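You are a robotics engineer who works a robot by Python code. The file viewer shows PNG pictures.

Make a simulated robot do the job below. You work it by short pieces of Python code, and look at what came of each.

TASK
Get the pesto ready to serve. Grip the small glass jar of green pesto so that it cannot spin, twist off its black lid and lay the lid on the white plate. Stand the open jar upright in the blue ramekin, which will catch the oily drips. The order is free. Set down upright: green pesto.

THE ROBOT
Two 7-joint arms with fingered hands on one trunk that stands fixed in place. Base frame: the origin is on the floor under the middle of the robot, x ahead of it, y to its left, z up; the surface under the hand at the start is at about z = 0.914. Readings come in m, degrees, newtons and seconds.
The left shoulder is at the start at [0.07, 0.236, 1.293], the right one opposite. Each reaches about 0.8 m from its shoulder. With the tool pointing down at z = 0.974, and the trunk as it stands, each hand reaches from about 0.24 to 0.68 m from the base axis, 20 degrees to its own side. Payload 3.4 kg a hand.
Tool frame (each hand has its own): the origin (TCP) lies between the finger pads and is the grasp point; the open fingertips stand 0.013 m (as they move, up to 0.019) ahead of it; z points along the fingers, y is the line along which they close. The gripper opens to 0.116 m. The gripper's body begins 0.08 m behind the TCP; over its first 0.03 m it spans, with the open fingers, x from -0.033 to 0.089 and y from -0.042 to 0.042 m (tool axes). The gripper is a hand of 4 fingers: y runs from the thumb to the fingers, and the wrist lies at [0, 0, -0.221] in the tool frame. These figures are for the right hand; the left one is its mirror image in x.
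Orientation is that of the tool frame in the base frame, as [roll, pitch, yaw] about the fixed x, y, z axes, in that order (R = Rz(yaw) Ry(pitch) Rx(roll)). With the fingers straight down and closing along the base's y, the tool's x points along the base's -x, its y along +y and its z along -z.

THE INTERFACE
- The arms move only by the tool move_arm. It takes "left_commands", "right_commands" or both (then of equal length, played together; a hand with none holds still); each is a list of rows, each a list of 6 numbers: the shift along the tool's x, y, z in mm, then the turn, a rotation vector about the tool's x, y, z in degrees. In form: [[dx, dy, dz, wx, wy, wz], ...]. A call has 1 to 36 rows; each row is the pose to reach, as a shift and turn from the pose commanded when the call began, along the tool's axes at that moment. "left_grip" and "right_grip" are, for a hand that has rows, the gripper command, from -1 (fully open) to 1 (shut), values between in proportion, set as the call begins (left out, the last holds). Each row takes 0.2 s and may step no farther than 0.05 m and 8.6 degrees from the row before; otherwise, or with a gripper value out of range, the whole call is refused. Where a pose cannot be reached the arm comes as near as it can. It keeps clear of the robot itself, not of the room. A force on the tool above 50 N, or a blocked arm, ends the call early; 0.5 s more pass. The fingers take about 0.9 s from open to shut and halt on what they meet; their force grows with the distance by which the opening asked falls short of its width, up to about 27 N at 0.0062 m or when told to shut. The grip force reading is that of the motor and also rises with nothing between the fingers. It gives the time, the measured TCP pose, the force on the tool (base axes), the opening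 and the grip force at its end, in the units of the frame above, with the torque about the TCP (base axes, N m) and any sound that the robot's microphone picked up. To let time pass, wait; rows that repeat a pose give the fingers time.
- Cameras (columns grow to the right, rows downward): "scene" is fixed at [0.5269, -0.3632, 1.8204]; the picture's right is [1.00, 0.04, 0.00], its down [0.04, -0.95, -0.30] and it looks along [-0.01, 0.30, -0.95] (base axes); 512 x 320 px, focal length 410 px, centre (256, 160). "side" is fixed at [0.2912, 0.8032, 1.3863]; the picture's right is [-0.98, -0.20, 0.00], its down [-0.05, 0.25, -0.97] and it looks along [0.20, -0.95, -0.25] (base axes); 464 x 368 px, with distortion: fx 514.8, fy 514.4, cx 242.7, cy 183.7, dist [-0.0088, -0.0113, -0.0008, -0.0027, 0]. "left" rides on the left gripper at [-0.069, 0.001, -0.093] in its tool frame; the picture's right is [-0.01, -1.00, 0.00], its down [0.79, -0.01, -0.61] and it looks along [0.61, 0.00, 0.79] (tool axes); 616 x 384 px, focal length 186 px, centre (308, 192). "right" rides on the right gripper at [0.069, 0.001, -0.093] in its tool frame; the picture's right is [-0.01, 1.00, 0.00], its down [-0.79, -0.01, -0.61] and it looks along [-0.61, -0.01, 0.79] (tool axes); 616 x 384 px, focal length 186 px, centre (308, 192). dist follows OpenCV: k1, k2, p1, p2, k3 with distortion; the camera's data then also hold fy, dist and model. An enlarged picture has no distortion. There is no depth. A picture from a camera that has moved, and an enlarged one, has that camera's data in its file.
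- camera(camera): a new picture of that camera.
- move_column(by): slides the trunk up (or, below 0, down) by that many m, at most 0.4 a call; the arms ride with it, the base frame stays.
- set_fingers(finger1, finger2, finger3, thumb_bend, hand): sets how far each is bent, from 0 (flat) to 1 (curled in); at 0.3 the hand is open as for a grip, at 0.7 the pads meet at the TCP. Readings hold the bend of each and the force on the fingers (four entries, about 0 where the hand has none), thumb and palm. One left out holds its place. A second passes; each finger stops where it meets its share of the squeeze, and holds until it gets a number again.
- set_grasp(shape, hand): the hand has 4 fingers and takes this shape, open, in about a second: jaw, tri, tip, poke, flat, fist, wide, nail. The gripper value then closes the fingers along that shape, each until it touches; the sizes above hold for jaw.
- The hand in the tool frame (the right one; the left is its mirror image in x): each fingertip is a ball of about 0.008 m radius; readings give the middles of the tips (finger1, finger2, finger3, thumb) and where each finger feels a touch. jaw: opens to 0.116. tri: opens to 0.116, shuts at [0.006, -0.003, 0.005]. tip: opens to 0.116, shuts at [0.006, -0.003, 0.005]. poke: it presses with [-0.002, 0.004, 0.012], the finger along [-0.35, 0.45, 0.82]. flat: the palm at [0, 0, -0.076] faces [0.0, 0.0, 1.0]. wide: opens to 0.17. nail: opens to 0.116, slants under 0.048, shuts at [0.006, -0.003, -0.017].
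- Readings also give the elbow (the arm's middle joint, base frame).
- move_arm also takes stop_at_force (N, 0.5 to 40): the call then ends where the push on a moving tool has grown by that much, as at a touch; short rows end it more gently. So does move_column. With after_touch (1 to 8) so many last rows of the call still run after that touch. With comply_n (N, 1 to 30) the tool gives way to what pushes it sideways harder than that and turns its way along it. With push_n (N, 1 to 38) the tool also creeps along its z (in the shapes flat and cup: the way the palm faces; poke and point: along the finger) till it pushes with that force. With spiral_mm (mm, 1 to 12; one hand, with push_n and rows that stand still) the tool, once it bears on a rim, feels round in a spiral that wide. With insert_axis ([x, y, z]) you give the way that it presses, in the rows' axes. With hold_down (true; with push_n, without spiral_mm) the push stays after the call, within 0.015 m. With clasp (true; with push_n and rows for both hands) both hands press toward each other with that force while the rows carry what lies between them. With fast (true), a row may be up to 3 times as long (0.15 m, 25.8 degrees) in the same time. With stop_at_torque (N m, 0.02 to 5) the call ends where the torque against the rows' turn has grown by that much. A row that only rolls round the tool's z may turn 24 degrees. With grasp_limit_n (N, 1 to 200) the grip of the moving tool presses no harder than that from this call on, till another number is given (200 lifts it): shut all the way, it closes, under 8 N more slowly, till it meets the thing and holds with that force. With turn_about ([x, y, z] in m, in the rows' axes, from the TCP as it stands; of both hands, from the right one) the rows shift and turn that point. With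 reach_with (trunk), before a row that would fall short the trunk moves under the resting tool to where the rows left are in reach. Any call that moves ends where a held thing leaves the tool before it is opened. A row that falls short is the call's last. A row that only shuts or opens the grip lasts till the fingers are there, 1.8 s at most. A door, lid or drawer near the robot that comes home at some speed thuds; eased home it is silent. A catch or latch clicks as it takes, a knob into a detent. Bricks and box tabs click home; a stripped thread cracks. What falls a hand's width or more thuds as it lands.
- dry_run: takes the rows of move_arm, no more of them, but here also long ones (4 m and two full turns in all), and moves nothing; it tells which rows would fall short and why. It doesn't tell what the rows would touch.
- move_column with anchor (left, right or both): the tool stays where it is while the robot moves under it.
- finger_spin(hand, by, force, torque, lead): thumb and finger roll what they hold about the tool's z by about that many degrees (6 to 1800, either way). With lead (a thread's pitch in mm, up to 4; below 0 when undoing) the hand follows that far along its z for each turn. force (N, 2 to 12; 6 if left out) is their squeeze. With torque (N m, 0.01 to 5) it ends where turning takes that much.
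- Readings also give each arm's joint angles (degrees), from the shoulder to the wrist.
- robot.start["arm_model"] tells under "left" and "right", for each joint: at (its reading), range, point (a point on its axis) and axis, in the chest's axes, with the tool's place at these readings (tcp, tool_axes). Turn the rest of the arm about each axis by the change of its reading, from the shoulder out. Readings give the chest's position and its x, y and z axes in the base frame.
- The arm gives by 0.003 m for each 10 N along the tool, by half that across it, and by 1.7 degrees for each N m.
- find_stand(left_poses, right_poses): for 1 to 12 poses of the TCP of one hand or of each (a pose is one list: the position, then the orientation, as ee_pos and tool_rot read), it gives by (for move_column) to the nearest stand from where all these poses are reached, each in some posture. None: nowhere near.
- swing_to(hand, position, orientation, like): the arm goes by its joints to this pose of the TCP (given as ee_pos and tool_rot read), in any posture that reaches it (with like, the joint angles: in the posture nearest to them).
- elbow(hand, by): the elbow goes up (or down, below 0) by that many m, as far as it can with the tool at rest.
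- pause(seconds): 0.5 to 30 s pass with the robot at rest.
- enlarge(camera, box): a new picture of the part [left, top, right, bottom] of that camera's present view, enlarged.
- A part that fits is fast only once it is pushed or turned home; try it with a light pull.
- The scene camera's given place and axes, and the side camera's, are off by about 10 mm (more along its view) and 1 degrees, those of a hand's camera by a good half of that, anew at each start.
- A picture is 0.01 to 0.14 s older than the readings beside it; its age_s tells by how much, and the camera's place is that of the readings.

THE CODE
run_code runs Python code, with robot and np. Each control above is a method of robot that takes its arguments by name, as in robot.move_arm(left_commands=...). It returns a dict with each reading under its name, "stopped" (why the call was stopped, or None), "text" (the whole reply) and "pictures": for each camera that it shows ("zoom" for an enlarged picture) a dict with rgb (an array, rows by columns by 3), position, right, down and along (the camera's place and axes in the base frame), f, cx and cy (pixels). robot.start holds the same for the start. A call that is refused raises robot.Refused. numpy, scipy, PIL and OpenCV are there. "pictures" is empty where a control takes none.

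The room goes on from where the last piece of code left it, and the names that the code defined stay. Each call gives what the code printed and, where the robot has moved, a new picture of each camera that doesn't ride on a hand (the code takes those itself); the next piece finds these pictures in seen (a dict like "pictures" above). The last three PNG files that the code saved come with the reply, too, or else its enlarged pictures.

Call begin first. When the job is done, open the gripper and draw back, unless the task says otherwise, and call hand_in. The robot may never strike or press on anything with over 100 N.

Request:
begin()

```text
The code runs in /workdir/runs/start0.
clock: 0.0
left_ee_pos: [0.4404, 0.0168, 1.2681]
left_tool_rot: [180.0, 0.0, -179.9]
left_contact_force: [-0.4, 0.8, -0.4]
left_wrist_torque: [0.01, 0.01, -0.01]
left_width: 0.1159
left_grasp_force: 0.0
left_shape: jaw
left_bend: [0.3, 0.3, 0.3, 0.3]
left_finger forces: [0.1, 0.1, 0.0, 0.0, 0.0, 0.0]
left_fingertips: [[-0.0185, 0.0654, 0.0049], [0.0185, 0.0652, 0.0055], [0.0197, -0.0663, 0.0044], [-0.0194, -0.066, 0.0043]]
left_joint angles: [125.4, 15.6, -99.1, 82.7, -56.5, 95.3, -23.9]
left_elbow: [0.2958, 0.2829, 1.4461]
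right_ee_pos: [0.4469, -0.3536, 1.1698]
right_tool_rot: [179.9, -0.1, 180.0]
right_contact_force: [-0.1, 0.5, 0.7]
right_wrist_torque: [-0.04, -0.02, -0.04]
right_width: 0.1158
right_grasp_force: 0.1
right_shape: jaw
right_bend: [0.3, 0.3, 0.3, 0.3]
right_finger forces: [0.0, 0.0, 0.1, 0.1, 0.0, 0.0]
right_fingertips: [[0.0187, 0.0655, 0.0052], [-0.0192, 0.0665, 0.0045], [-0.0195, -0.0661, 0.0054], [0.0193, -0.0667, 0.0049]]
right_joint angles: [-19.2, 131.9, 14.7, 103.3, -52.7, 73.6, 110.5]
right_elbow: [0.1565, -0.4341, 1.4634]
trunk travel left (down, up): [-0.8, 0.14]
chest position: [0.0034, -0.0014, 1.2925]
chest axes: [[1.0, 0.0, -0.0026], [0.0, 1.0, 0.0011], [0.0026, -0.0011, 1.0]]
at 0 s; pictures: scene, side
```

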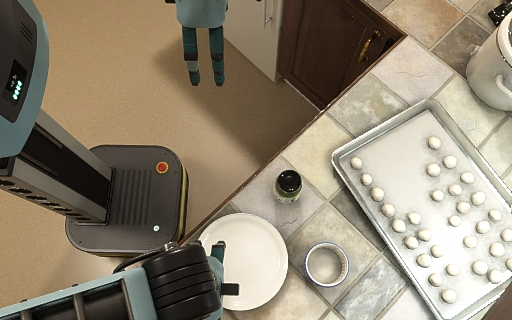

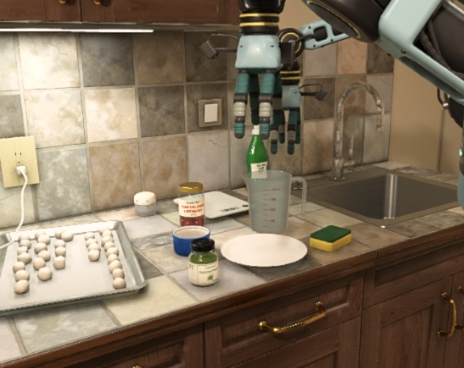

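```python
from PIL import Image
import json
def save(p,name,scale=1):
    im=Image.fromarray(np.asarray(p['rgb']).astype(np.uint8))
    if scale!=1: im=im.resize((int(im.width*scale),int(im.height*scale)),Image.LANCZOS)
    im.save(name)
def meta(p): return {k:(np.round(v,4).tolist() if k!='rgb' and not isinstance(v,str) else None) for k,v in p.items() if k!='rgb'}
print(robot.start.keys())
print(robot.start['arm_model'])
z1=robot.enlarge(camera='scene',box=[190,150,370,320]); 
print(z1['text']); print(meta(z1['pictures']['zoom']))
save(z1['pictures']['zoom'],'z1.png')
z2=robot.enlarge(camera='side',box=[150,170,330,300]); save(z2['pictures']['zoom'],'z2.png')
print(meta(z2['pictures']['zoom']))
r=robot.camera(camera='right'); print(meta(r['pictures']['right']))
l=robot.camera(camera='left'); print(meta(l['pictures']['left']))
Image.fromarray(np.vstack([l['pictures']['left']['rgb'],r['pictures']['right']['rgb']])).resize((924,1152)).save('lr.png')
```

```text
dict_keys(['stopped', 'text', 'clock', 'left_ee_pos', 'left_tool_rot', 'left_contact_force', 'left_wrist_torque', 'left_width', 'left_grasp_force', 'left_shape', 'left_bend', 'left_finger forces', 'left_fingertips', 'left_joint angles', 'left_elbow', 'right_ee_pos', 'right_tool_rot', 'right_contact_force', 'right_wrist_torque', 'right_width', 'right_grasp_force', 'right_shape', 'right_bend', 'right_finger forces', 'right_fingertips', 'right_joint angles', 'right_elbow', 'trunk travel left (down, up)', 'chest position', 'chest axes', 'pictures', 'arm_model'])
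{'left': {'at': [125.37, 15.58, -99.14, 82.73, -56.54, 95.32, -23.95], 'range': [[-66.0, 170.0], [-23.0, 147.0], [-147.0, 147.0], [2.0, 144.0], [-164.0, 164.0], [-115.0, 115.0], [-172.0, 172.0]], 'point': [[0.0666, 0.1706, 0.0001], [0.0666, 0.2375, 0.0], [0.1309, 0.2596, 0.0459], [0.2899, 0.2839, 0.1537], [0.3504, 0.2067, 0.1789], [0.4339, 0.019, 0.1988], [0.4341, 0.0189, 0.1438]], 'axis': [[0.0, -1.0, 0.0011], [-0.5811, 0.0009, 0.8139], [-0.784, -0.2692, -0.5594], [0.539, 0.152, -0.8285], [-0.4048, 0.9093, -0.0964], [0.9134, 0.407, 0.0035], [-0.0047, 0.002, 1.0]], 'slides': [False, False, False, False, False, False, False], 'tcp': [0.4349, 0.0186, -0.0226], 'tool_axes': [[-1.0, -0.0012, -0.0047], [-0.0012, 1.0, -0.002], [0.0047, -0.002, -1.0]]}, 'right': {'at': [-19.24, 131.95, 14.74, 103.27, -52.69, 73.58, 110.53], 'range': [[-66.0, 170.0], [-23.0, 147.0], [-147.0, 147.0], [2.0, 144.0], [-164.0, 164.0], [-115.0, 115.0], [-172.0, 172.0]], 'point': [[0.0666, -0.1677, 0.0005], [0.0666, -0.2346, 0.0005], [0.0846, -0.2956, 0.0524], [0.1544, -0.433, 0.1696], [0.2543, -0.42, 0.1592], [0.4399, -0.3506, 0.1016], [0.4402, -0.3507, 0.0466]], 'axis': [[0.0, -1.0, 0.0011], [-0.945, 0.0004, 0.327], [0.2186, -0.743, 0.6325], [-0.0053, 0.6473, 0.7622], [0.8996, 0.336, -0.2791], [-0.3506, 0.9365, -0.0026], [0.0043, -0.0012, -1.0]], 'slides': [False, False, False, False, False, False, False], 'tcp': [0.4409, -0.3509, -0.1198], 'tool_axes': [[-1.0, 0.0, -0.0043], [0.0, 1.0, -0.0012], [0.0043, -0.0012, -1.0]]}}
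1.88 times; it has an f, cx and cy of its own
{'position': [0.5269, -0.3632, 1.8204], 'right': [0.9992, 0.04, 0.0], 'down': [0.0382, -0.953, -0.3007], 'along': [-0.012, 0.3004, -0.9537], 'f': 771.6, 'cx': 210.8, 'cy': 18.8, 'age_s': 0.027}
{'position': [0.2912, 0.8032, 1.3863], 'right': [-0.9794, -0.2017, 0.0], 'down': [-0.0513, 0.2492, -0.9671], 'along': [0.1951, -0.9472, -0.2544], 'f': 1325.5, 'cx': 238.3, 'cy': 54.3, 'age_s': 0.025}
{'position': [0.3789, -0.353, 1.2642], 'right': [0.0088, 1.0, 0.001], 'down': [0.7951, -0.0076, 0.6064], 'along': [0.6064, -0.0045, -0.7951], 'f': 185.7, 'cx': 308.0, 'cy': 192.0, 'age_s': 0.026}
{'position': [0.5106, 0.0163, 1.3611], 'right': [0.0113, -0.9999, 0.0], 'down': [-0.7936, -0.009, 0.6084], 'along': [-0.6084, -0.0069, -0.7936], 'f': 185.7, 'cx': 308.0, 'cy': 192.0, 'age_s': 0.023}
at 0 s; pictures: z1.png, z2.png, lr.png
```

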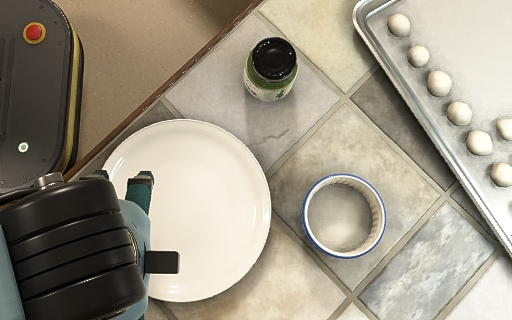

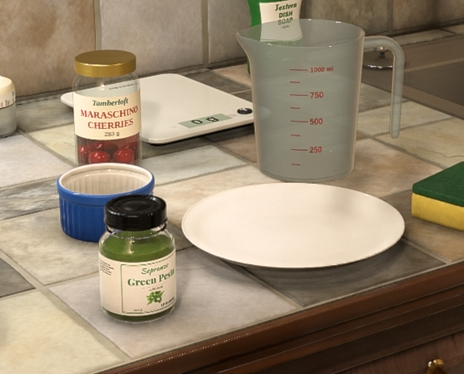

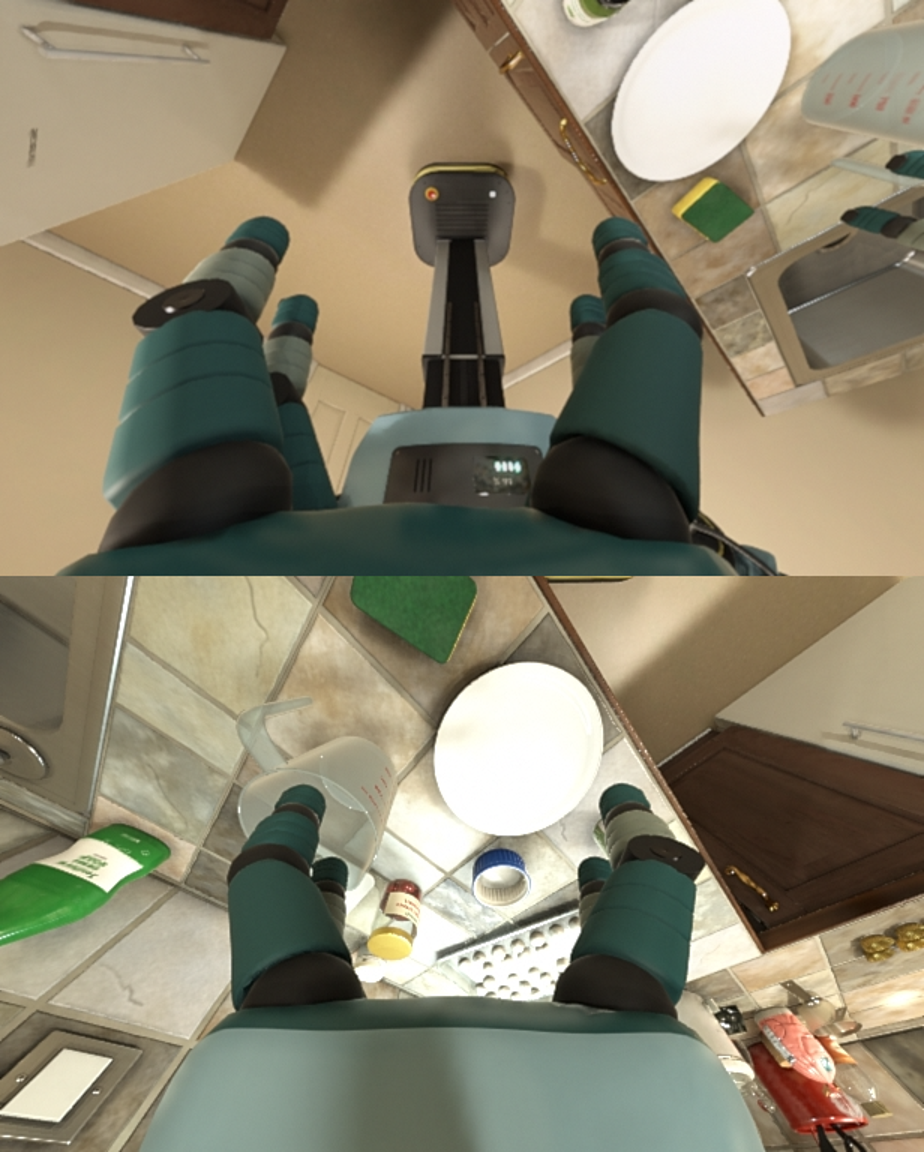

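```python
def ray(p,u,v):
    d=np.array(p['along'])+np.array(p['right'])*(u-p['cx'])/p['f']+np.array(p['down'])*(v-p['cy'])/p['f']
    return np.array(p['position']),d/np.linalg.norm(d)
def hit(p,u,v,z):
    o,d=ray(p,u,v); return o+d*(z-o[2])/d[2]
def proj(p,X):
    d=np.array(X)-np.array(p['position']); a=d@np.array(p['along'])
    return np.array([p['cx']+p['f']*(d@np.array(p['right']))/a,p['cy']+p['f']*(d@np.array(p['down']))/a])
def tri(rays):
    A=np.zeros((3,3));b=np.zeros(3)
    for o,d in rays:
        M=np.eye(3)-np.outer(d,d);A+=M;b+=M@o
    X=np.linalg.solve(A,b)
    return X,[np.linalg.norm(np.cross(X-o,d)) for o,d in rays]
Z1=z1['pictures']['zoom'];Z2=z2['pictures']['zoom']
print('lid top',tri([ray(Z1,274,56),ray(Z2,136,205)]))
print('ramekin top',tri([ray(Z1,344,216),ray(Z2,106,181)]))
print('plate',tri([ray(Z1,183,210),ray(Z2,293,224)]))
a=robot.enlarge(camera='scene',box=[250,160,335,213])['pictures']['zoom']; save(a,'a.png',2)
b=robot.enlarge(camera='side',box=[160,222,240,290])['pictures']['zoom']; save(b,'b.png',2)
c=robot.enlarge(camera='scene',box=[285,235,370,292])['pictures']['zoom']; save(c,'c.png',2)
print(meta(a),meta(b),meta(c),a['rgb'].shape,b['rgb'].shape,c['rgb'].shape)
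```

```text
lid top (array([ 0.57899343, -0.14790237,  1.00301192]), [np.float64(0.008648725692093235), np.float64(0.008648725692093183)])
ramekin top (array([ 0.65835623, -0.31265899,  0.95871487]), [np.float64(0.011073952061897537), np.float64(0.011073952061897556)])
plate (array([ 0.48181817, -0.31073013,  0.92902035]), [np.float64(0.011838066295235148), np.float64(0.011838066295235235)])
{'position': [0.5269, -0.3632, 1.8204], 'right': [0.9992, 0.04, 0.0], 'down': [0.0382, -0.953, -0.3007], 'along': [-0.012, 0.3004, -0.9537], 'f': 2469.1, 'cx': 36.1, 'cy': 0.4, 'age_s': 0.027} {'position': [0.2912, 0.8032, 1.3863], 'right': [-0.9794, -0.2017, 0.0], 'down': [-0.0513, 0.2492, -0.9671], 'along': [0.1951, -0.9472, -0.2544], 'f': 2822.2, 'cx': 465.5, 'cy': -210.3, 'age_s': 0.025} {'position': [0.5269, -0.3632, 1.8204], 'right': [0.9992, 0.04, 0.0], 'down': [0.0382, -0.953, -0.3007], 'along': [-0.012, 0.3004, -0.9537], 'f': 2301.2, 'cx': -145.4, 'cy': -421.1, 'age_s': 0.027} (320, 512, 3) (374, 464, 3) (320, 512, 3)
at 0 s; pictures: a.png, b.png, c.png
```

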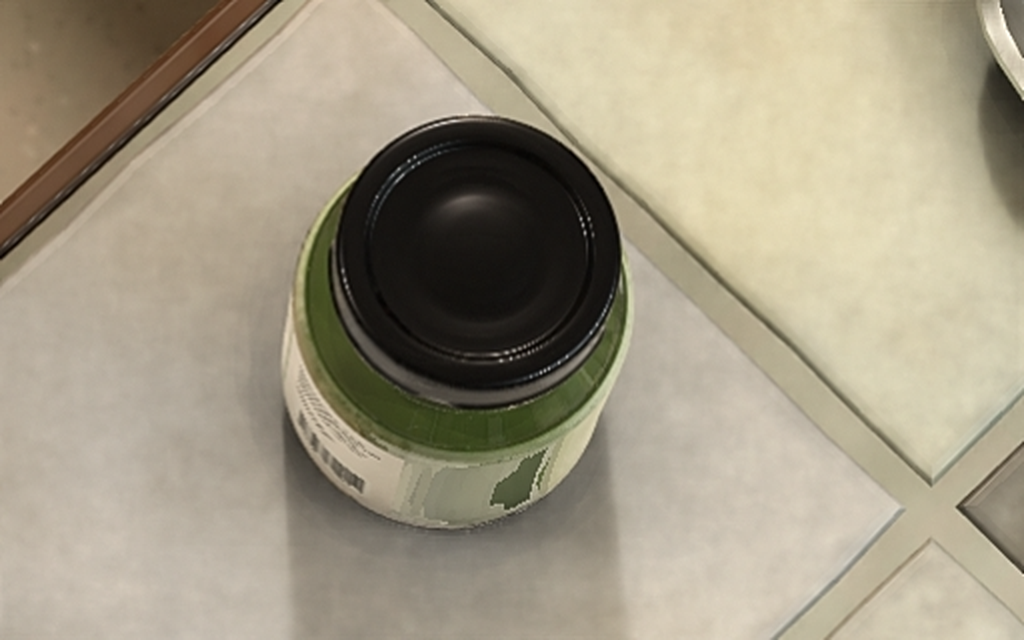

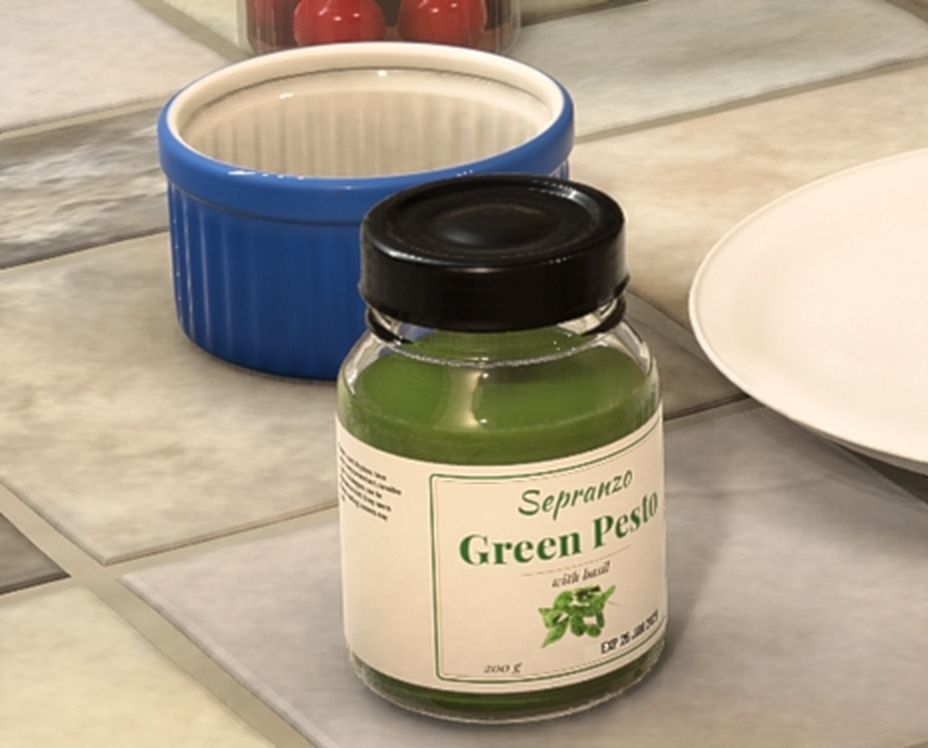

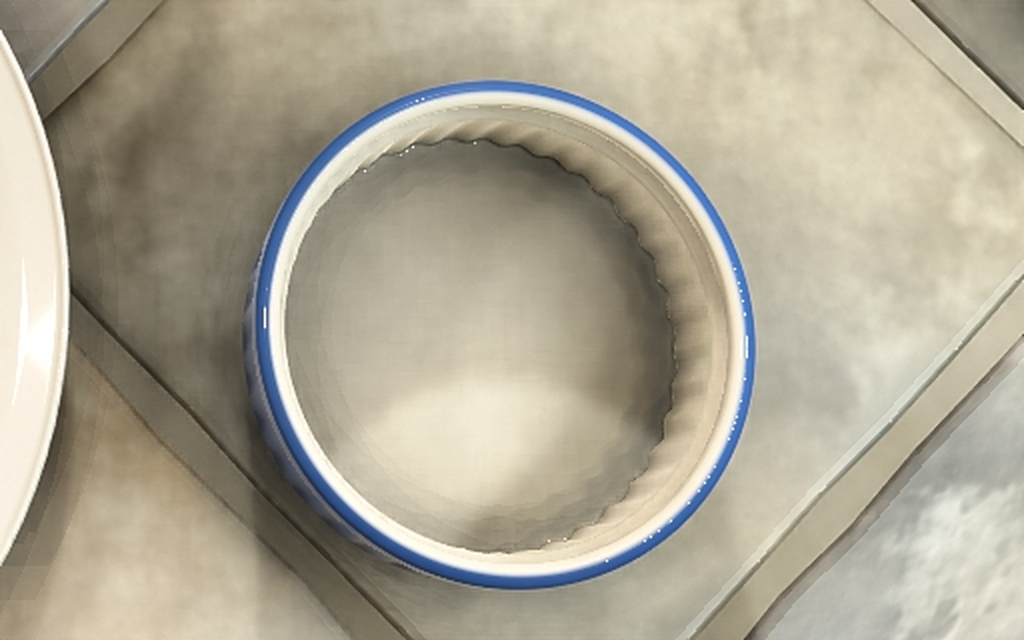

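```python
from scipy.spatial.transform import Rotation as Rot
S=dict(robot.start)
def upd(r):
    for k,v in r.items():
        if k not in('pictures','text'): S[k]=v
    return r
def Rof(rpy): return Rot.from_euler('xyz',rpy,degrees=True).as_matrix()
def rpy(R): return Rot.from_matrix(R).as_euler('xyz',degrees=True)
def pose(h): return np.array(S[h+'_ee_pos']),Rof(S[h+'_tool_rot'])
def Rdown(yaw):  # yaw 0: tool x along -x
    return Rot.from_euler('z',yaw,degrees=True).as_matrix()@np.diag([-1.,1,-1])
def Rside(a,tilt=0):  # left hand, camera up; tilt>0 points downward
    a=np.radians(a);t=np.radians(tilt)
    z=np.array([np.cos(a)*np.cos(t),np.sin(a)*np.cos(t),-np.sin(t)]);y=np.array([-np.sin(a),np.cos(a),0]);x=np.cross(y,z)
    return np.column_stack([x,y,z])
def rows_to(h,p,R=None,step=0.03,astep=6,n=None,frm=None,ease=False):
    p0,R0=frm if frm is not None else pose(h)
    if R is None:R=R0
    d=R0.T@(np.array(p)-p0); w=Rot.from_matrix(R0.T@R).as_rotvec(degrees=True)
    if n is None:n=int(max(1,np.ceil(np.linalg.norm(d)/step),np.ceil(np.linalg.norm(w)/astep)))
    ss=[(i+1)/n for i in range(n)]
    if ease: ss=[0.5-0.5*np.cos(np.pi*s) for s in ss]
    return [list(map(float,np.r_[d*1000*s,w*s])) for s in ss]
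def brief(h,r=None):
    r=r or S
    print(h,'t',r.get('clock'),'stop',r.get('stopped'),'pos',r[h+'_ee_pos'],'rot',r[h+'_tool_rot'],'F',r[h+'_contact_force'],'T',r[h+'_wrist_torque'],'w',r[h+'_width'],'gf',r[h+'_grasp_force'],'ff',r[h+'_finger forces'],'q',r[h+'_joint angles'])
def go(h,p,R=None,step=0.03,astep=6,n=None,hold=0,ease=False,grip=None,quiet=False,**kw):
    rows=rows_to(h,p,R,step,astep,n,ease=ease); rows+= [rows[-1]]*hold
    a={h+'_commands':rows}
    if grip is not None:a[h+'_grip']=grip
    r=upd(robot.move_arm(**a,**kw))
    if not quiet: brief(h,r)
    return r
SC=robot.start['pictures']['scene']
for uv in [(200,228),(300,135),(400,42)]: print('edge',hit(SC,*uv,0.914))
print('lid',hit(a,240,125,1.004),'ram',hit(c,253,167,0.959),'plate',hit(Z1,183,210,0.93))
print('tray',hit(SC,332,157,0.94),hit(SC,440,315,0.94))
J=np.array([0.58,-0.145,0.914])
for ang in (-30,-40,-50):
  for t in (0,10):
    lp=[list(J+[0,0,0.037])+list(rpy(Rside(ang,t)))]
    rp=[list(J+[0,0,0.085])+list(rpy(Rdown(0)))]
    r=robot.find_stand(left_poses=lp,right_poses=rp); print(ang,t,r['text'])
```

```text
edge [ 0.39849533 -0.23961288  0.914     ]
edge [ 0.61695037 -0.01161572  0.914     ]
edge [0.86978045 0.25225799 0.914     ]
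lid [ 0.5879419  -0.14781496  1.004     ] ram [ 0.66962504 -0.3098933   0.959     ] plate [ 0.49353044 -0.30880979  0.93      ]
tray [ 0.68695728 -0.07193095  0.94      ] [ 0.89886602 -0.39785225  0.94      ]
solution.py:74: UserWarning: Gimbal lock detected. Setting third angle to zero since it is not possible to uniquely determine all angles.
-30 0 by: -0.2
-30 10 by: -0.1
-40 0 by: 0.0
-40 10 by: -0.1
-50 0 by: -0.2
-50 10 by: -0.1
at 0 s; pictures: scene, side
```

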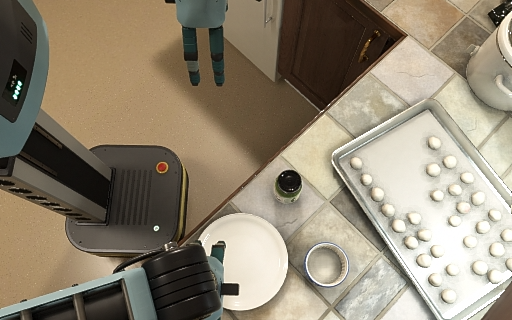

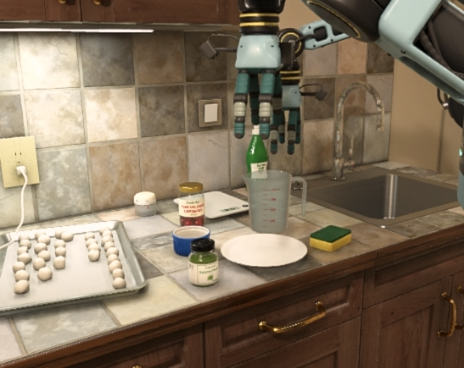

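```python
import warnings; warnings.filterwarnings('ignore')
from scipy.optimize import least_squares
AM=robot.start['arm_model']
def fk(h,q,chest=None,pts=False):
    m=AM[h]; R=np.eye(3);t=np.zeros(3);P=[]
    for i in range(7):
        ax=np.array(m['axis'][i]);ax=ax/np.linalg.norm(ax);pt=np.array(m['point'][i])
        P.append(R@pt+t)
        Ri=Rot.from_rotvec(ax*np.radians(q[i]-m['at'][i])).as_matrix()
        t=R@(pt-Ri@pt)+t;R=R@Ri
    c=np.array(S['chest position'] if chest is None else chest);C=np.array(S['chest axes']).T
    p=c+C@(R@np.array(m['tcp'])+t);RR=C@R@np.array(m['tool_axes']).T
    if pts:return p,RR,[c+C@x for x in P]
    return p,RR
for h in('left','right'):
    p,R=fk(h,S[h+'_joint angles']);print(p,rpy(R))
def ik(h,p,R,q0,chest=None,w=1e-4,qn=None):
    rg=np.array(AM[h]['range']);qn=np.array(q0 if qn is None else qn,float)
    def f(q):
        pp,RR=fk(h,q,chest)
        return np.r_[(pp-p)*10,Rot.from_matrix(RR@R.T).as_rotvec(),w*(q-qn)]
    s=least_squares(f,np.clip(q0,rg[:,0]+3.1,rg[:,1]-3.1),bounds=(rg[:,0]+3,rg[:,1]-3))
    return s.x,np.linalg.norm(s.fun[:6])
rng=np.random.default_rng(0)
for dz in (0,-0.1):
  ch=np.array(S['chest position'])+[0,0,dz]
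  print('dz',dz)
  rg=np.array(AM['left']['range'])
  for k in range(10):
    q,e=ik('left',J+[0,0,0.037],Rside(-44,5),rng.uniform(rg[:,0],rg[:,1]) if k else S['left_joint angles'],ch)
    if e<0.01: print(k,np.round(q),np.round(fk('left',q,ch,True)[2][3],3))
  for P,yaw in [(J+[0,0,0.085],0),(J+[0,0,0.085],90),(J+[0,0,0.085],180),(np.array([0.665,-0.31,0.985]),0),(np.array([0.665,-0.31,1.06]),0),(np.array([0.49,-0.31,0.93]),0)]:
    q,e=ik('right',P,Rdown(yaw),S['right_joint angles'],ch); print('R',P,yaw,np.round(q),round(e,4),np.round(fk('right',q,ch,True)[2][3],3))
```

```text
[0.43825523 0.01704843 1.2693021 ] [-1.79854728e+02  1.37171749e-01 -1.79865928e+02]
[ 0.44373524 -0.35230694  1.17105967] [ 1.79983447e+02  7.28925477e-02 -1.79986071e+02]
dz 0
0 [  60.    4. -112.   60.  -65.  -36. -124.] [0.303 0.227 1.147]
1 [  69.   -1. -128.   60.  126.   44.   62.] [0.317 0.208 1.176]
7 [  35.    4.  -68.   60. -104.  -14. -130.] [0.236 0.227 1.073]
8 [  46.    6.  -87.   60.  -83.  -24. -132.] [0.268 0.237 1.102]
9 [  54.    5. -102.   60.  -72.  -31. -128.] [0.29  0.234 1.128]
R [ 0.58  -0.145  0.999] 0 [-63. 144.  40.  97. -73.  33. 138.] 0.5291 [ 0.287 -0.382  1.378]
R [ 0.58  -0.145  0.999] 90 [-63. 144.  40.  97. -73.  33.  48.] 0.5291 [ 0.287 -0.382  1.378]
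R [ 0.58  -0.145  0.999] 180 [-63. 144.  40.  97. -73.  33. -42.] 0.5291 [ 0.287 -0.382  1.378]
R [ 0.665 -0.31   0.985] 0 [-63. 144.  26.  78. -57.  27. 110.] 0.6161 [ 0.285 -0.387  1.373]
R [ 0.665 -0.31   1.06 ] 0 [-63. 144.  37.  69. -56.  46. 107.] 0.4199 [ 0.287 -0.383  1.377]
R [ 0.49 -0.31  0.93] 0 [-63. 144.  20.  92. -59.  39. 118.] 0.0357 [ 0.285 -0.389  1.372]
dz -0.1
0 [  22.   -1.  -42.   82. -161.   14.  -95.] [0.194 0.21  0.948]
1 [ 11. -20. -21.  82.  42. -25.  34.] [0.144 0.133 0.949]
2 [  22.   -1.  -42.   82. -161.   14.  -95.] [0.194 0.21  0.948]
8 [ 11. -19. -22.  82.  42. -25.  35.] [0.145 0.135 0.948]
9 [ 11. -20. -21.  82.  42. -25.  34.] [0.144 0.133 0.949]
R [ 0.58  -0.145  0.999] 0 [-63. 144.  56.  89. -69.  58. 134.] 0.3251 [ 0.287 -0.378  1.285]
R [ 0.58  -0.145  0.999] 90 [-63. 144.  56.  89. -69.  58.  44.] 0.3251 [ 0.287 -0.378  1.285]
R [ 0.58  -0.145  0.999] 180 [-63. 144.  56.  89. -69.  58. -46.] 0.325 [ 0.287 -0.378  1.285]
R [ 0.665 -0.31   0.985] 0 [-63. 144.  41.  67. -58.  53. 106.] 0.3828 [ 0.287 -0.382  1.279]
R [ 0.665 -0.31   1.06 ] 0 [-63. 144.  53.  59. -63.  68. 105.] 0.3314 [ 0.287 -0.378  1.284]
R [ 0.49 -0.31  0.93] 0 [-48. 142.  21.  96. -54.  53. 115.] 0.0 [ 0.252 -0.397  1.321]
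at 0 s; pictures: none, as the robot has not moved
```

```python
def multi(h,P,R,ch,n=14):
    rg=np.array(AM[h]['range']);out=[]
    mid=rg.mean(1)
    for k in range(n):
        q,e=ik(h,P,R,rng.uniform(rg[:,0],rg[:,1]),ch,w=3e-5,qn=mid)
        if e<0.01 and not any(np.abs(q-o).max()<8 for o in out): out.append(q)
    return out
for dz in (0,-0.1,-0.2):
  ch=np.array(S['chest position'])+[0,0,dz]
  print('dz',dz)
  for P,yaw in [(J+[0,0,0.085],0),(np.array([0.665,-0.31,0.985]),0),(np.array([0.49,-0.31,0.93]),0)]:
    for q in multi('right',P,Rdown(yaw),ch,8): print('R',P,yaw,np.round(q),np.round(fk('right',q,ch,True)[2][3],3))
r=robot.dry_run(right_commands=rows_to('right',[0.58,-0.145,1.12],Rdown(0))+rows_to('right',[0.58,-0.145,1.0],Rdown(0),n=1)); print(r['text'])
```

```text
dz 0
R [ 0.58  -0.145  0.999] 0 [ 83.  23. -92.  63. -93.  83. 130.] [ 0.331 -0.316  1.26 ]
R [ 0.58  -0.145  0.999] 0 [  57.   12.  -40.   63.   41. -105.  -61.] [ 0.31  -0.274  1.163]
R [ 0.49 -0.31  0.93] 0 [ 33. -20.  35.  90. 145. 107.  56.] [ 0.234 -0.158  1.086]
R [ 0.49 -0.31  0.93] 0 [ 37.  48. -42.  90.  58. -94. -63.] [ 0.208 -0.425  1.148]
R [ 0.49 -0.31  0.93] 0 [  53.   55.  -65.   90. -111.   84.  122.] [ 0.22  -0.445  1.194]
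dz -0.1
R [ 0.58  -0.145  0.999] 0 [  71.   16.  -48.   65.   55. -112.  -55.] [ 0.33  -0.29   1.122]
R [ 0.58  -0.145  0.999] 0 [ 94.  24. -92.  65. -87.  92. 131.] [ 0.331 -0.321  1.21 ]
R [ 0.49 -0.31  0.93] 0 [  63.   58.  -62.   96. -104.   96.  124.] [ 0.223 -0.455  1.128]
R [ 0.49 -0.31  0.93] 0 [-56. 131.  35.  96. 112. -62. -59.] [ 0.243 -0.43   1.283]
dz -0.2
R [ 0.58  -0.145  0.999] 0 [105.  21. -92.  58. -80. 100. 128.] [ 0.328 -0.305  1.16 ]
R [ 0.58  -0.145  0.999] 0 [  92.   18.  -65.   58.   77. -112.  -52.] [ 0.338 -0.296  1.113]
R [ 0.49 -0.31  0.93] 0 [-43. 131.  37.  96. 118. -75. -61.] [ 0.218 -0.431  1.217]
R [ 0.49 -0.31  0.93] 0 [-34. 144.  19.  96. -45.  64. 110.] [ 0.219 -0.389  1.266]
R [ 0.49 -0.31  0.93] 0 [ 76.  58. -62.  96. -96. 107. 125.] [ 0.235 -0.454  1.066]
R [ 0.49 -0.31  0.93] 0 [  68.   55.  -50.   96.   79. -112.  -56.] [ 0.24  -0.447  1.043]
right hand would fall short: row 8, 9, 10 (row 8: joint 1, 2 at its end (1 is at the shoulder); short by 0.029 m and 0.0 degrees; another posture of the arm reaches the last pose; with reach_with the robot looks for a place from which the rows are in reach)
right fingertips at the last pose, as now bent (base frame): [[0.56, -0.078, 0.996], [0.598, -0.078, 0.996], [0.598, -0.21, 0.996], [0.56, -0.21, 0.996]]
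at 0 s; pictures: scene, side
```

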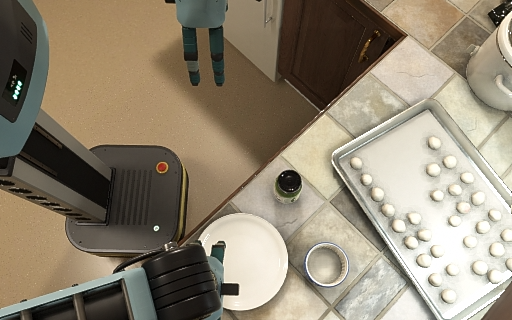

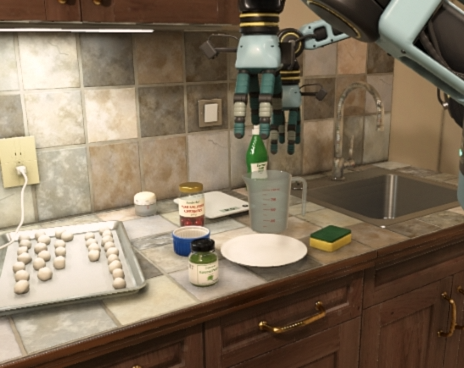

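```python
A=-44
u=np.array([np.cos(np.radians(A)),np.sin(np.radians(A)),0])
J=np.array([0.583,-0.147,0.914])
Lpre=J-u*0.16+[0,0,0.12]
rows=rows_to('left',Lpre,Rside(A,5),step=0.02,astep=5)
print(len(rows),Lpre)
print(robot.dry_run(left_commands=rows)['text'])
q=np.array(S['left_joint angles']);p0,R0=pose('left')
for rw in rows[::3]:
    P=p0+R0@np.array(rw[:3])/1000;R=R0@Rot.from_rotvec(rw[3:],degrees=True).as_matrix()
    q,e=ik('left',P,R,q);print(np.round(P,3),np.round(q),round(e,3))
```

```text
19 [ 0.46790563 -0.03585466  1.034     ]
left hand would fall short: row 14, 15, 16, 17, 18, 19 (row 14: joint 5 at its end (1 is at the shoulder); short by 0.009 m and 4.0 degrees; another posture of the arm reaches the last pose; with reach_with the robot looks for a place from which the rows are in reach)
left fingertips at the last pose, as now bent (base frame): [[0.518, 0.007, 1.053], [0.516, 0.009, 1.015], [0.424, -0.086, 1.015], [0.427, -0.088, 1.053]]
[0.442 0.014 1.256] [125.  18. -99.  88. -60.  90. -23.] 0.0
[0.446 0.006 1.219] [ 124.   25. -101.  105.  -74.   75.  -19.] 0.0
[ 0.451 -0.003  1.182] [ 122.   30. -105.  119.  -94.   62.  -10.] 0.0
[ 0.455 -0.011  1.145] [ 114.   34. -109.  129. -125.   56.    2.] 0.0
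[ 0.459 -0.019  1.108] [ 100.   37. -114.  133. -161.   55.   11.] 0.0
[ 0.464 -0.028  1.071] [ -19.  -20.  -20.  128. -161.   54. -129.] 0.013
[ 0.468 -0.036  1.034] [ -17.   -6.  -19.  115. -128.   33. -152.] 0.0
at 0 s; pictures: scene, side
```

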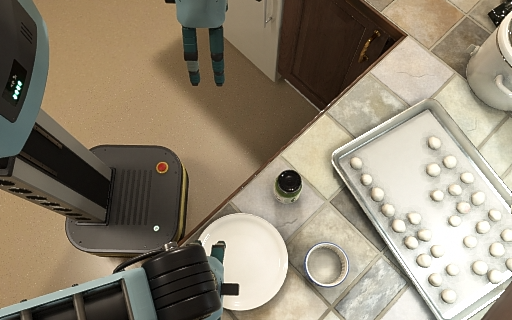

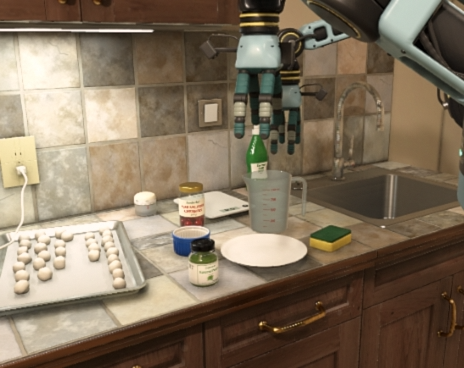

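```python
for q0 in ([46,6,-87,60,-83,-24,-132],[69,-1,-128,60,126,44,62],[55,5,-100,60,108,31,52]):
    q=np.array(q0,float)
    for back,up in [(0,0.037),(0.06,0.037),(0.12,0.04),(0.14,0.08),(0.17,0.13),(0.2,0.18)]:
        P=J-u*back+[0,0,up]
        q,e=ik('left',P,Rside(A,3),q);print(np.round(P,3),np.round(q),round(e,3),np.round(fk('left',q,None,True)[2][3],3))
    print()
```

```text
[ 0.583 -0.147  0.951] [  47.    4.  -90.   56.  -88.  -27. -124.] 0.0 [0.271 0.229 1.105]
[ 0.54  -0.105  0.951] [  43.   18.  -89.   76.  -81.  -29. -137.] 0.0 [0.252 0.291 1.094]
[ 0.497 -0.064  0.954] [  39.   29.  -90.   91.  -79.  -32. -143.] 0.0 [0.23  0.343 1.096]
[ 0.482 -0.05   0.994] [  41.   36.  -90.  103.  -68.  -33. -153.] 0.0 [0.228 0.373 1.113]
[ 0.461 -0.029  1.044] [  45.   44.  -91.  117.  -57.  -35. -163.] 0.0 [0.223 0.407 1.141]
[ 0.439 -0.008  1.094] [  51.   53.  -92.  130.  -47.  -38. -169.] 0.0 [0.215 0.436 1.172]

[ 0.583 -0.147  0.951] [  67.   -3. -128.   57.  123.   45.   65.] 0.0 [0.314 0.201 1.17 ]
[ 0.54  -0.105  0.951] [  70.    8. -130.   76.  125.   53.   58.] 0.0 [0.321 0.252 1.182]
[ 0.497 -0.064  0.954] [  72.   17. -133.   91.  124.   60.   53.] 0.0 [0.319 0.295 1.191]
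[ 0.482 -0.05   0.994] [  78.   22. -134.  103.  126.   61.   48.] 0.0 [0.321 0.322 1.219]
[ 0.461 -0.029  1.044] [  86.   30. -135.  117.  129.   61.   42.] 0.0 [0.314 0.356 1.254]
[ 0.439 -0.008  1.094] [  94.   38. -136.  130.  133.   61.   38.] 0.0 [0.298 0.389 1.288]

[ 0.583 -0.147  0.951] [  54.    4. -102.   57.  103.   33.   57.] 0.0 [0.288 0.226 1.125]
[ 0.54  -0.105  0.951] [  52.   17. -103.   76.  108.   37.   47.] 0.0 [0.28  0.287 1.123]
[ 0.497 -0.064  0.954] [  51.   28. -105.   91.  109.   41.   41.] 0.0 [0.264 0.338 1.126]
[ 0.482 -0.05   0.994] [  54.   34. -105.  103.  116.   42.   33.] 0.0 [0.262 0.368 1.146]
[ 0.461 -0.029  1.044] [  59.   43. -105.  117.  124.   43.   25.] 0.0 [0.254 0.402 1.173]
[ 0.439 -0.008  1.094] [  64.   51. -106.  130.  131.   44.   19.] 0.0 [0.24  0.432 1.201]
at 0 s; pictures: none, as the robot has not moved
```

```python
def path(h,q1,q0=None,n=8):
    q0=np.array(S[h+'_joint angles'] if q0 is None else q0)
    for s in np.linspace(0,1,n+1):
        p,R,P=fk(h,q0+(np.array(q1)-q0)*s,None,True);print(np.round(p,3),'z',np.round(R[:,2],2),'wr',np.round(P[5],3),'el',np.round(P[3],3))
    print()
path('left',[45,44,-91,117,-57,-35,-163])
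path('left',[59,43,-105,117,124,43,25])
for P in ([0.50,-0.25,1.17],[0.45,-0.3,1.2]):
    q,e=ik('right',np.array(P),Rdown(0),[105,30,-92,80,-87,100,130]);print(np.round(q),e)
    path('right',q)
```

```text
[0.438 0.017 1.269] z [ 0. -0. -1.] wr [0.438 0.018 1.491] el [0.294 0.282 1.446]
[ 0.445 -0.028  1.212] z [-0.06 -0.27 -0.96] wr [0.458 0.032 1.425] el [0.314 0.299 1.404]
[ 0.444 -0.069  1.171] z [-0.1  -0.52 -0.85] wr [0.467 0.045 1.359] el [0.325 0.315 1.359]
[ 0.441 -0.101  1.142] z [-0.1  -0.72 -0.68] wr [0.463 0.059 1.293] el [0.327 0.332 1.313]
[ 0.442 -0.12   1.123] z [-0.02 -0.87 -0.49] wr [0.448 0.073 1.232] el [0.32  0.347 1.269]
[ 0.447 -0.123  1.108] z [ 0.11 -0.95 -0.3 ] wr [0.422 0.086 1.175] el [0.305 0.363 1.228]
[ 0.455 -0.109  1.091] z [ 0.3  -0.94 -0.16] wr [0.388 0.099 1.126] el [0.283 0.377 1.192]
[ 0.461 -0.078  1.069] z [ 0.51 -0.86 -0.07] wr [0.347 0.112 1.085] el [0.255 0.392 1.162]
[ 0.459 -0.031  1.041] z [ 0.71 -0.7  -0.06] wr [0.301 0.124 1.053] el [0.223 0.406 1.139]

[0.438 0.017 1.269] z [ 0. -0. -1.] wr [0.438 0.018 1.491] el [0.294 0.282 1.446]
[ 0.358 -0.021  1.237] z [-0.45 -0.24 -0.86] wr [0.458 0.032 1.428] el [0.311 0.299 1.41 ]
[ 0.299 -0.051  1.256] z [-0.76 -0.44 -0.48] wr [0.466 0.047 1.363] el [0.321 0.315 1.373]
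[ 0.285 -0.07   1.301] z [-0.81 -0.59  0.01] wr [0.463 0.061 1.299] el [0.325 0.33  1.334]
[ 0.321 -0.077  1.335] z [-0.58 -0.68  0.44] wr [0.449 0.075 1.238] el [0.322 0.346 1.296]
[ 0.389 -0.072  1.33 ] z [-0.17 -0.72  0.67] wr [0.425 0.088 1.181] el [0.313 0.36  1.26 ]
[ 0.456 -0.059  1.27 ] z [ 0.29 -0.72  0.63] wr [0.392 0.101 1.131] el [0.298 0.375 1.227]
[ 0.489 -0.042  1.167] z [ 0.62 -0.7   0.35] wr [0.352 0.114 1.089] el [0.278 0.389 1.198]
[ 0.467 -0.026  1.046] z [ 0.73 -0.68 -0.05] wr [0.306 0.126 1.057] el [0.254 0.402 1.173]

[103.  51. -91.  92. -81.  99. 132.] 1.8360870423469616e-05
[ 0.444 -0.352  1.171] z [ 0.  0. -1.] wr [ 0.443 -0.352  1.392] el [ 0.158 -0.435  1.461]
[ 0.424 -0.42   1.183] z [ 0.07  0.07 -1.  ] wr [ 0.41  -0.434  1.403] el [ 0.108 -0.468  1.435]
[ 0.406 -0.452  1.168] z [ 0.1   0.17 -0.98] wr [ 0.383 -0.489  1.385] el [ 0.079 -0.492  1.392]
[ 0.403 -0.449  1.141] z [ 0.11  0.29 -0.95] wr [ 0.379 -0.512  1.352] el [ 0.074 -0.506  1.343]
[ 0.416 -0.417  1.117] z [ 0.08  0.38 -0.92] wr [ 0.398 -0.501  1.321] el [ 0.094 -0.51   1.3  ]
[ 0.438 -0.369  1.108] z [ 0.02  0.42 -0.91] wr [ 0.433 -0.461  1.309] el [ 0.134 -0.503  1.273]
[ 0.462 -0.317  1.114] z [-0.04  0.37 -0.93] wr [ 0.47  -0.399  1.32 ] el [ 0.182 -0.486  1.271]
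[ 0.482 -0.275  1.136] z [-0.05  0.23 -0.97] wr [ 0.494 -0.325  1.351] el [ 0.227 -0.462  1.294]
[ 0.5  -0.25  1.17] z [-0. -0. -1.] wr [ 0.5   -0.25   1.391] el [ 0.26  -0.43   1.338]

[108.  64. -89. 103. -78. 105. 131.] 2.606323215565704e-05
[ 0.444 -0.352  1.171] z [ 0.  0. -1.] wr [ 0.443 -0.352  1.392] el [ 0.158 -0.435  1.461]
[ 0.42  -0.415  1.188] z [ 0.05  0.04 -1.  ] wr [ 0.408 -0.424  1.409] el [ 0.107 -0.464  1.442]
[ 0.396 -0.446  1.183] z [ 0.08  0.13 -0.99] wr [ 0.378 -0.474  1.402] el [ 0.074 -0.487  1.406]
[ 0.386 -0.447  1.165] z [ 0.09  0.23 -0.97] wr [ 0.366 -0.498  1.38 ] el [ 0.062 -0.502  1.363]
[ 0.39  -0.425  1.148] z [ 0.07  0.31 -0.95] wr [ 0.375 -0.494  1.358] el [ 0.073 -0.509  1.323]
[ 0.405 -0.39   1.142] z [ 0.03  0.35 -0.94] wr [ 0.398 -0.467  1.349] el [ 0.101 -0.509  1.296]
[ 0.422 -0.351  1.149] z [-0.02  0.31 -0.95] wr [ 0.425 -0.42   1.359] el [ 0.14  -0.502  1.289]
[ 0.438 -0.318  1.169] z [-0.03  0.19 -0.98] wr [ 0.445 -0.361  1.386] el [ 0.18  -0.488  1.303]
[ 0.45 -0.3   1.2 ] z [-0. -0. -1.] wr [ 0.45  -0.3    1.421] el [ 0.21  -0.468  1.338]
at 0 s; pictures: none, as the robot has not moved
```

```python
go('right',[0.44,-0.34,1.22],Rdown(0))
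P=np.array([0.45,-0.29,1.22]);q,e=ik('right',P,Rdown(0),[108,64,-89,103,-78,105,131]);print(np.round(q),e)
r=upd(robot.swing_to(hand='right',position=P.tolist(),orientation=rpy(Rdown(0)).tolist(),like=q.tolist()));brief('right',r)
P=J-u*0.19+[0,0,0.13];q,e=ik('left',P,Rside(A,10),[45,44,-91,117,-57,-35,-163]);print(np.round(q),e)
r=upd(robot.swing_to(hand='left',position=P.tolist(),orientation=rpy(Rside(A,10)).tolist(),like=q.tolist()));brief('left',r)
print(r['text'])
l=robot.camera(camera='left')['pictures']['left'];save(l,'l.png',2)
```

```text
right t 1.8 stop None pos [0.4388, -0.3404, 1.2219] rot [179.9, -0.1, 180.0] F [-0.2, 0.6, 0.2] T [0.01, 0.0, -0.01] w 0.1158 gf 0.1 ff [0.1, 0.1, 0.0, 0.1, 0.0, 0.0] q [-14.2, 134.3, 17.2, 101.9, -48.3, 80.2, 110.8]
[110.  61. -88. 101. -77. 107. 132.] 3.289892847759532e-06
right t 5.2 stop None pos [0.4496, -0.2903, 1.2194] rot [179.9, 0.1, 180.0] F [0.0, 0.4, -0.4] T [0.0, 0.0, 0.01] w 0.1158 gf 0.1 ff [0.0, 0.1, 0.0, 0.0, 0.0, 0.0] q [107.3, 61.8, -84.7, 102.4, -77.4, 107.9, 133.0]
[  56.   48. -101.  124.  -42.  -39. -169.] 6.126852966780777e-05
left t 8.6 stop None pos [0.4468, -0.0152, 1.0439] rot [179.5, 79.9, 135.6] F [0.1, 0.8, 0.9] T [-0.01, 0.01, 0.03] w 0.1159 gf 0.0 ff [0.0, 0.0, 0.0, 0.0, 0.1, 0.0] q [56.6, 48.4, -101.1, 125.0, -42.3, -39.7, -169.0]
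clock: 8.6
left_ee_pos: [0.4468, -0.0152, 1.0439]
left_tool_rot: [179.5, 79.9, 135.6]
left_contact_force: [0.1, 0.8, 0.9]
left_wrist_torque: [-0.01, 0.01, 0.03]
left_width: 0.1159
left_grasp_force: 0.0
left_shape: jaw
left_bend: [0.3, 0.3, 0.3, 0.3]
left_finger forces: [0.0, 0.0, 0.0, 0.0, 0.1, 0.0]
left_fingertips: [[-0.0185, 0.0654, 0.0049], [0.0185, 0.0652, 0.0055], [0.0197, -0.0663, 0.0044], [-0.0194, -0.066, 0.0043]]
left_joint angles: [56.6, 48.4, -101.1, 125.0, -42.3, -39.7, -169.0]
left_elbow: [0.2382, 0.424, 1.1759]
right_ee_pos: [0.4494, -0.29, 1.2198]
right_tool_rot: [179.8, 0.1, 180.0]
right_contact_force: [0.1, -0.2, 0.2]
right_wrist_torque: [0.02, 0.03, 0.01]
right_width: 0.1158
right_grasp_force: 0.1
right_shape: jaw
right_bend: [0.3, 0.3, 0.3, 0.3]
right_finger forces: [0.0, 0.0, 0.0, 0.0, 0.1, 0.1]
right_fingertips: [[0.0187, 0.0655, 0.0052], [-0.0192, 0.0665, 0.0045], [-0.0195, -0.0661, 0.0054], [0.0193, -0.0667, 0.0049]]
right_joint angles: [107.4, 61.8, -84.7, 102.2, -77.3, 108.0, 132.9]
right_elbow: [0.2177, -0.4649, 1.341]
trunk travel left (down, up): [-0.8, 0.14]
chest position: [0.0031, -0.0007, 1.2935]
chest axes: [[1.0, 0.0, -0.0024], [0.0, 1.0, 0.0005], [0.0024, -0.0005, 1.0]]
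at 9 s; pictures: scene, side, l.png
```

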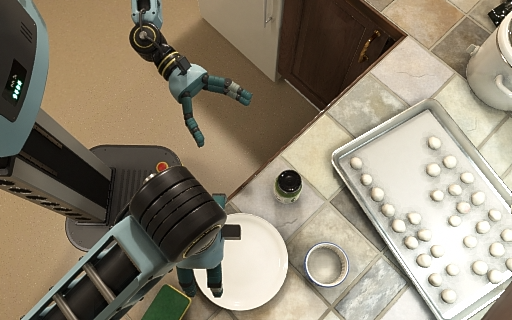

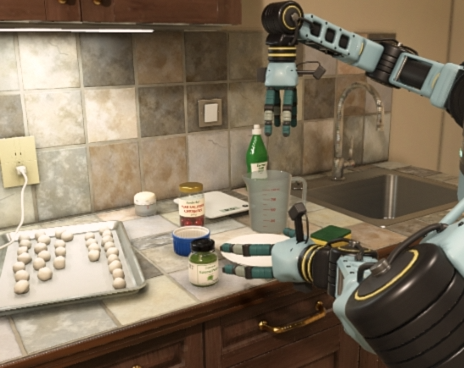

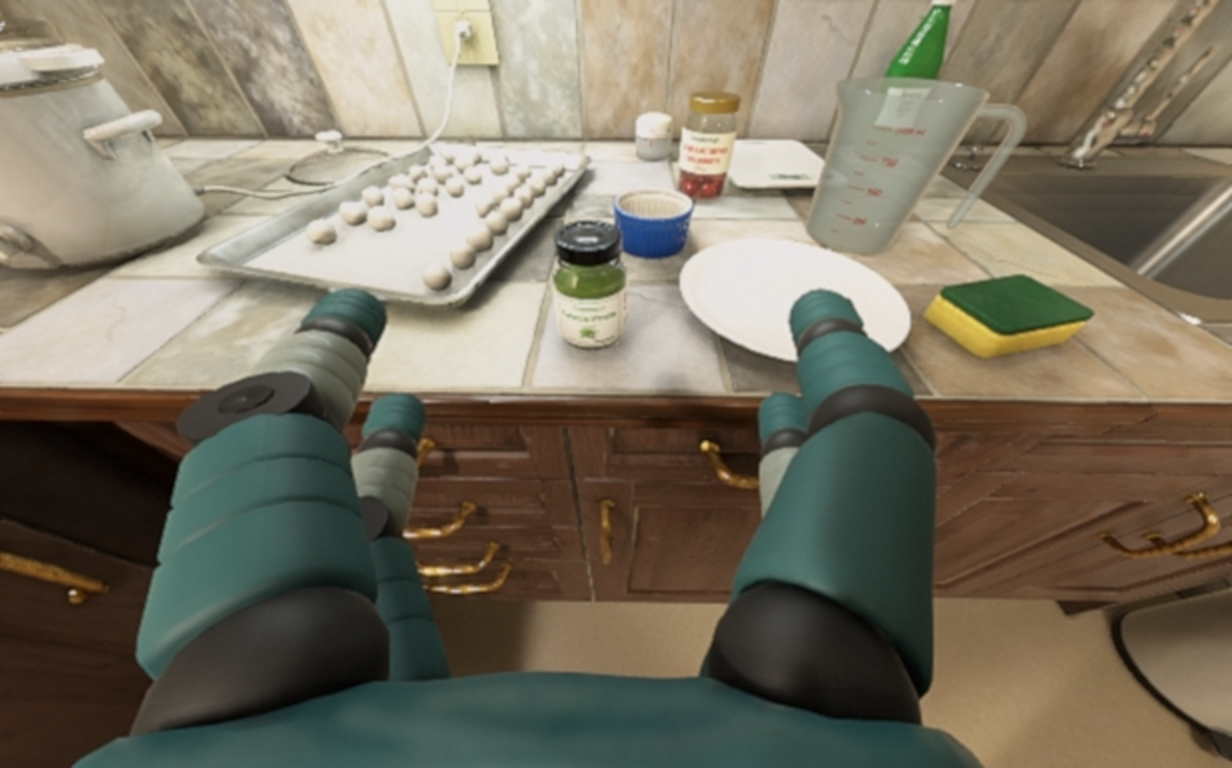

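```python
from PIL import ImageDraw
def tipsW(h):
    p,R=pose(h);return [p+R@np.array(t) for t in S[h+'_fingertips']]
def overlay(pic,pts,name,scale=2,rad=None,box=None):
    im=Image.fromarray(pic['rgb']).resize((pic['rgb'].shape[1]*scale,pic['rgb'].shape[0]*scale),Image.LANCZOS);d=ImageDraw.Draw(im)
    for X in pts:
        uv=proj(pic,X)*scale
        r=1.5 if rad is None else rad*pic['f']/((np.array(X)-pic['position'])@np.array(pic['along']))*scale
        d.ellipse([uv[0]-r,uv[1]-r,uv[0]+r,uv[1]+r],outline=(255,0,0))
    if box: im=im.crop([b*scale for b in box])
    im.save(name)
L0=l
overlay(l,tipsW('left'),'l.png',4,0.008,[130,100,490,260])
print([np.round(proj(l,X),1) for X in tipsW('left')])
rr=robot.camera(camera='right')['pictures']['right'];R0pic=rr
overlay(rr,tipsW('right'),'r.png',4,0.008,[130,100,490,260])
print([np.round(proj(rr,X),1) for X in tipsW('right')])
zl=robot.enlarge(camera='left',box=[262,85,365,180])['pictures']['zoom'];save(zl,'zl.png',2);print(meta(zl))
```

```text
[array([195.4, 157.1]), array([215. , 204.7]), array([401.8, 208.2]), array([422.7, 158. ])]
[array([416.7, 154.8]), array([400.1, 204.5]), array([213.6, 205.1]), array([191.2, 156. ])]
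{'position': [0.3899, 0.0404, 1.1272], 'right': [-0.6928, -0.7211, 0.0073], 'down': [-0.5338, 0.5059, -0.6776], 'along': [0.4849, -0.4734, -0.7354], 'f': 750.7, 'cx': 285.8, 'cy': 432.5, 'age_s': 0.039}
at 9 s; pictures: l.png, r.png, zl.png
```

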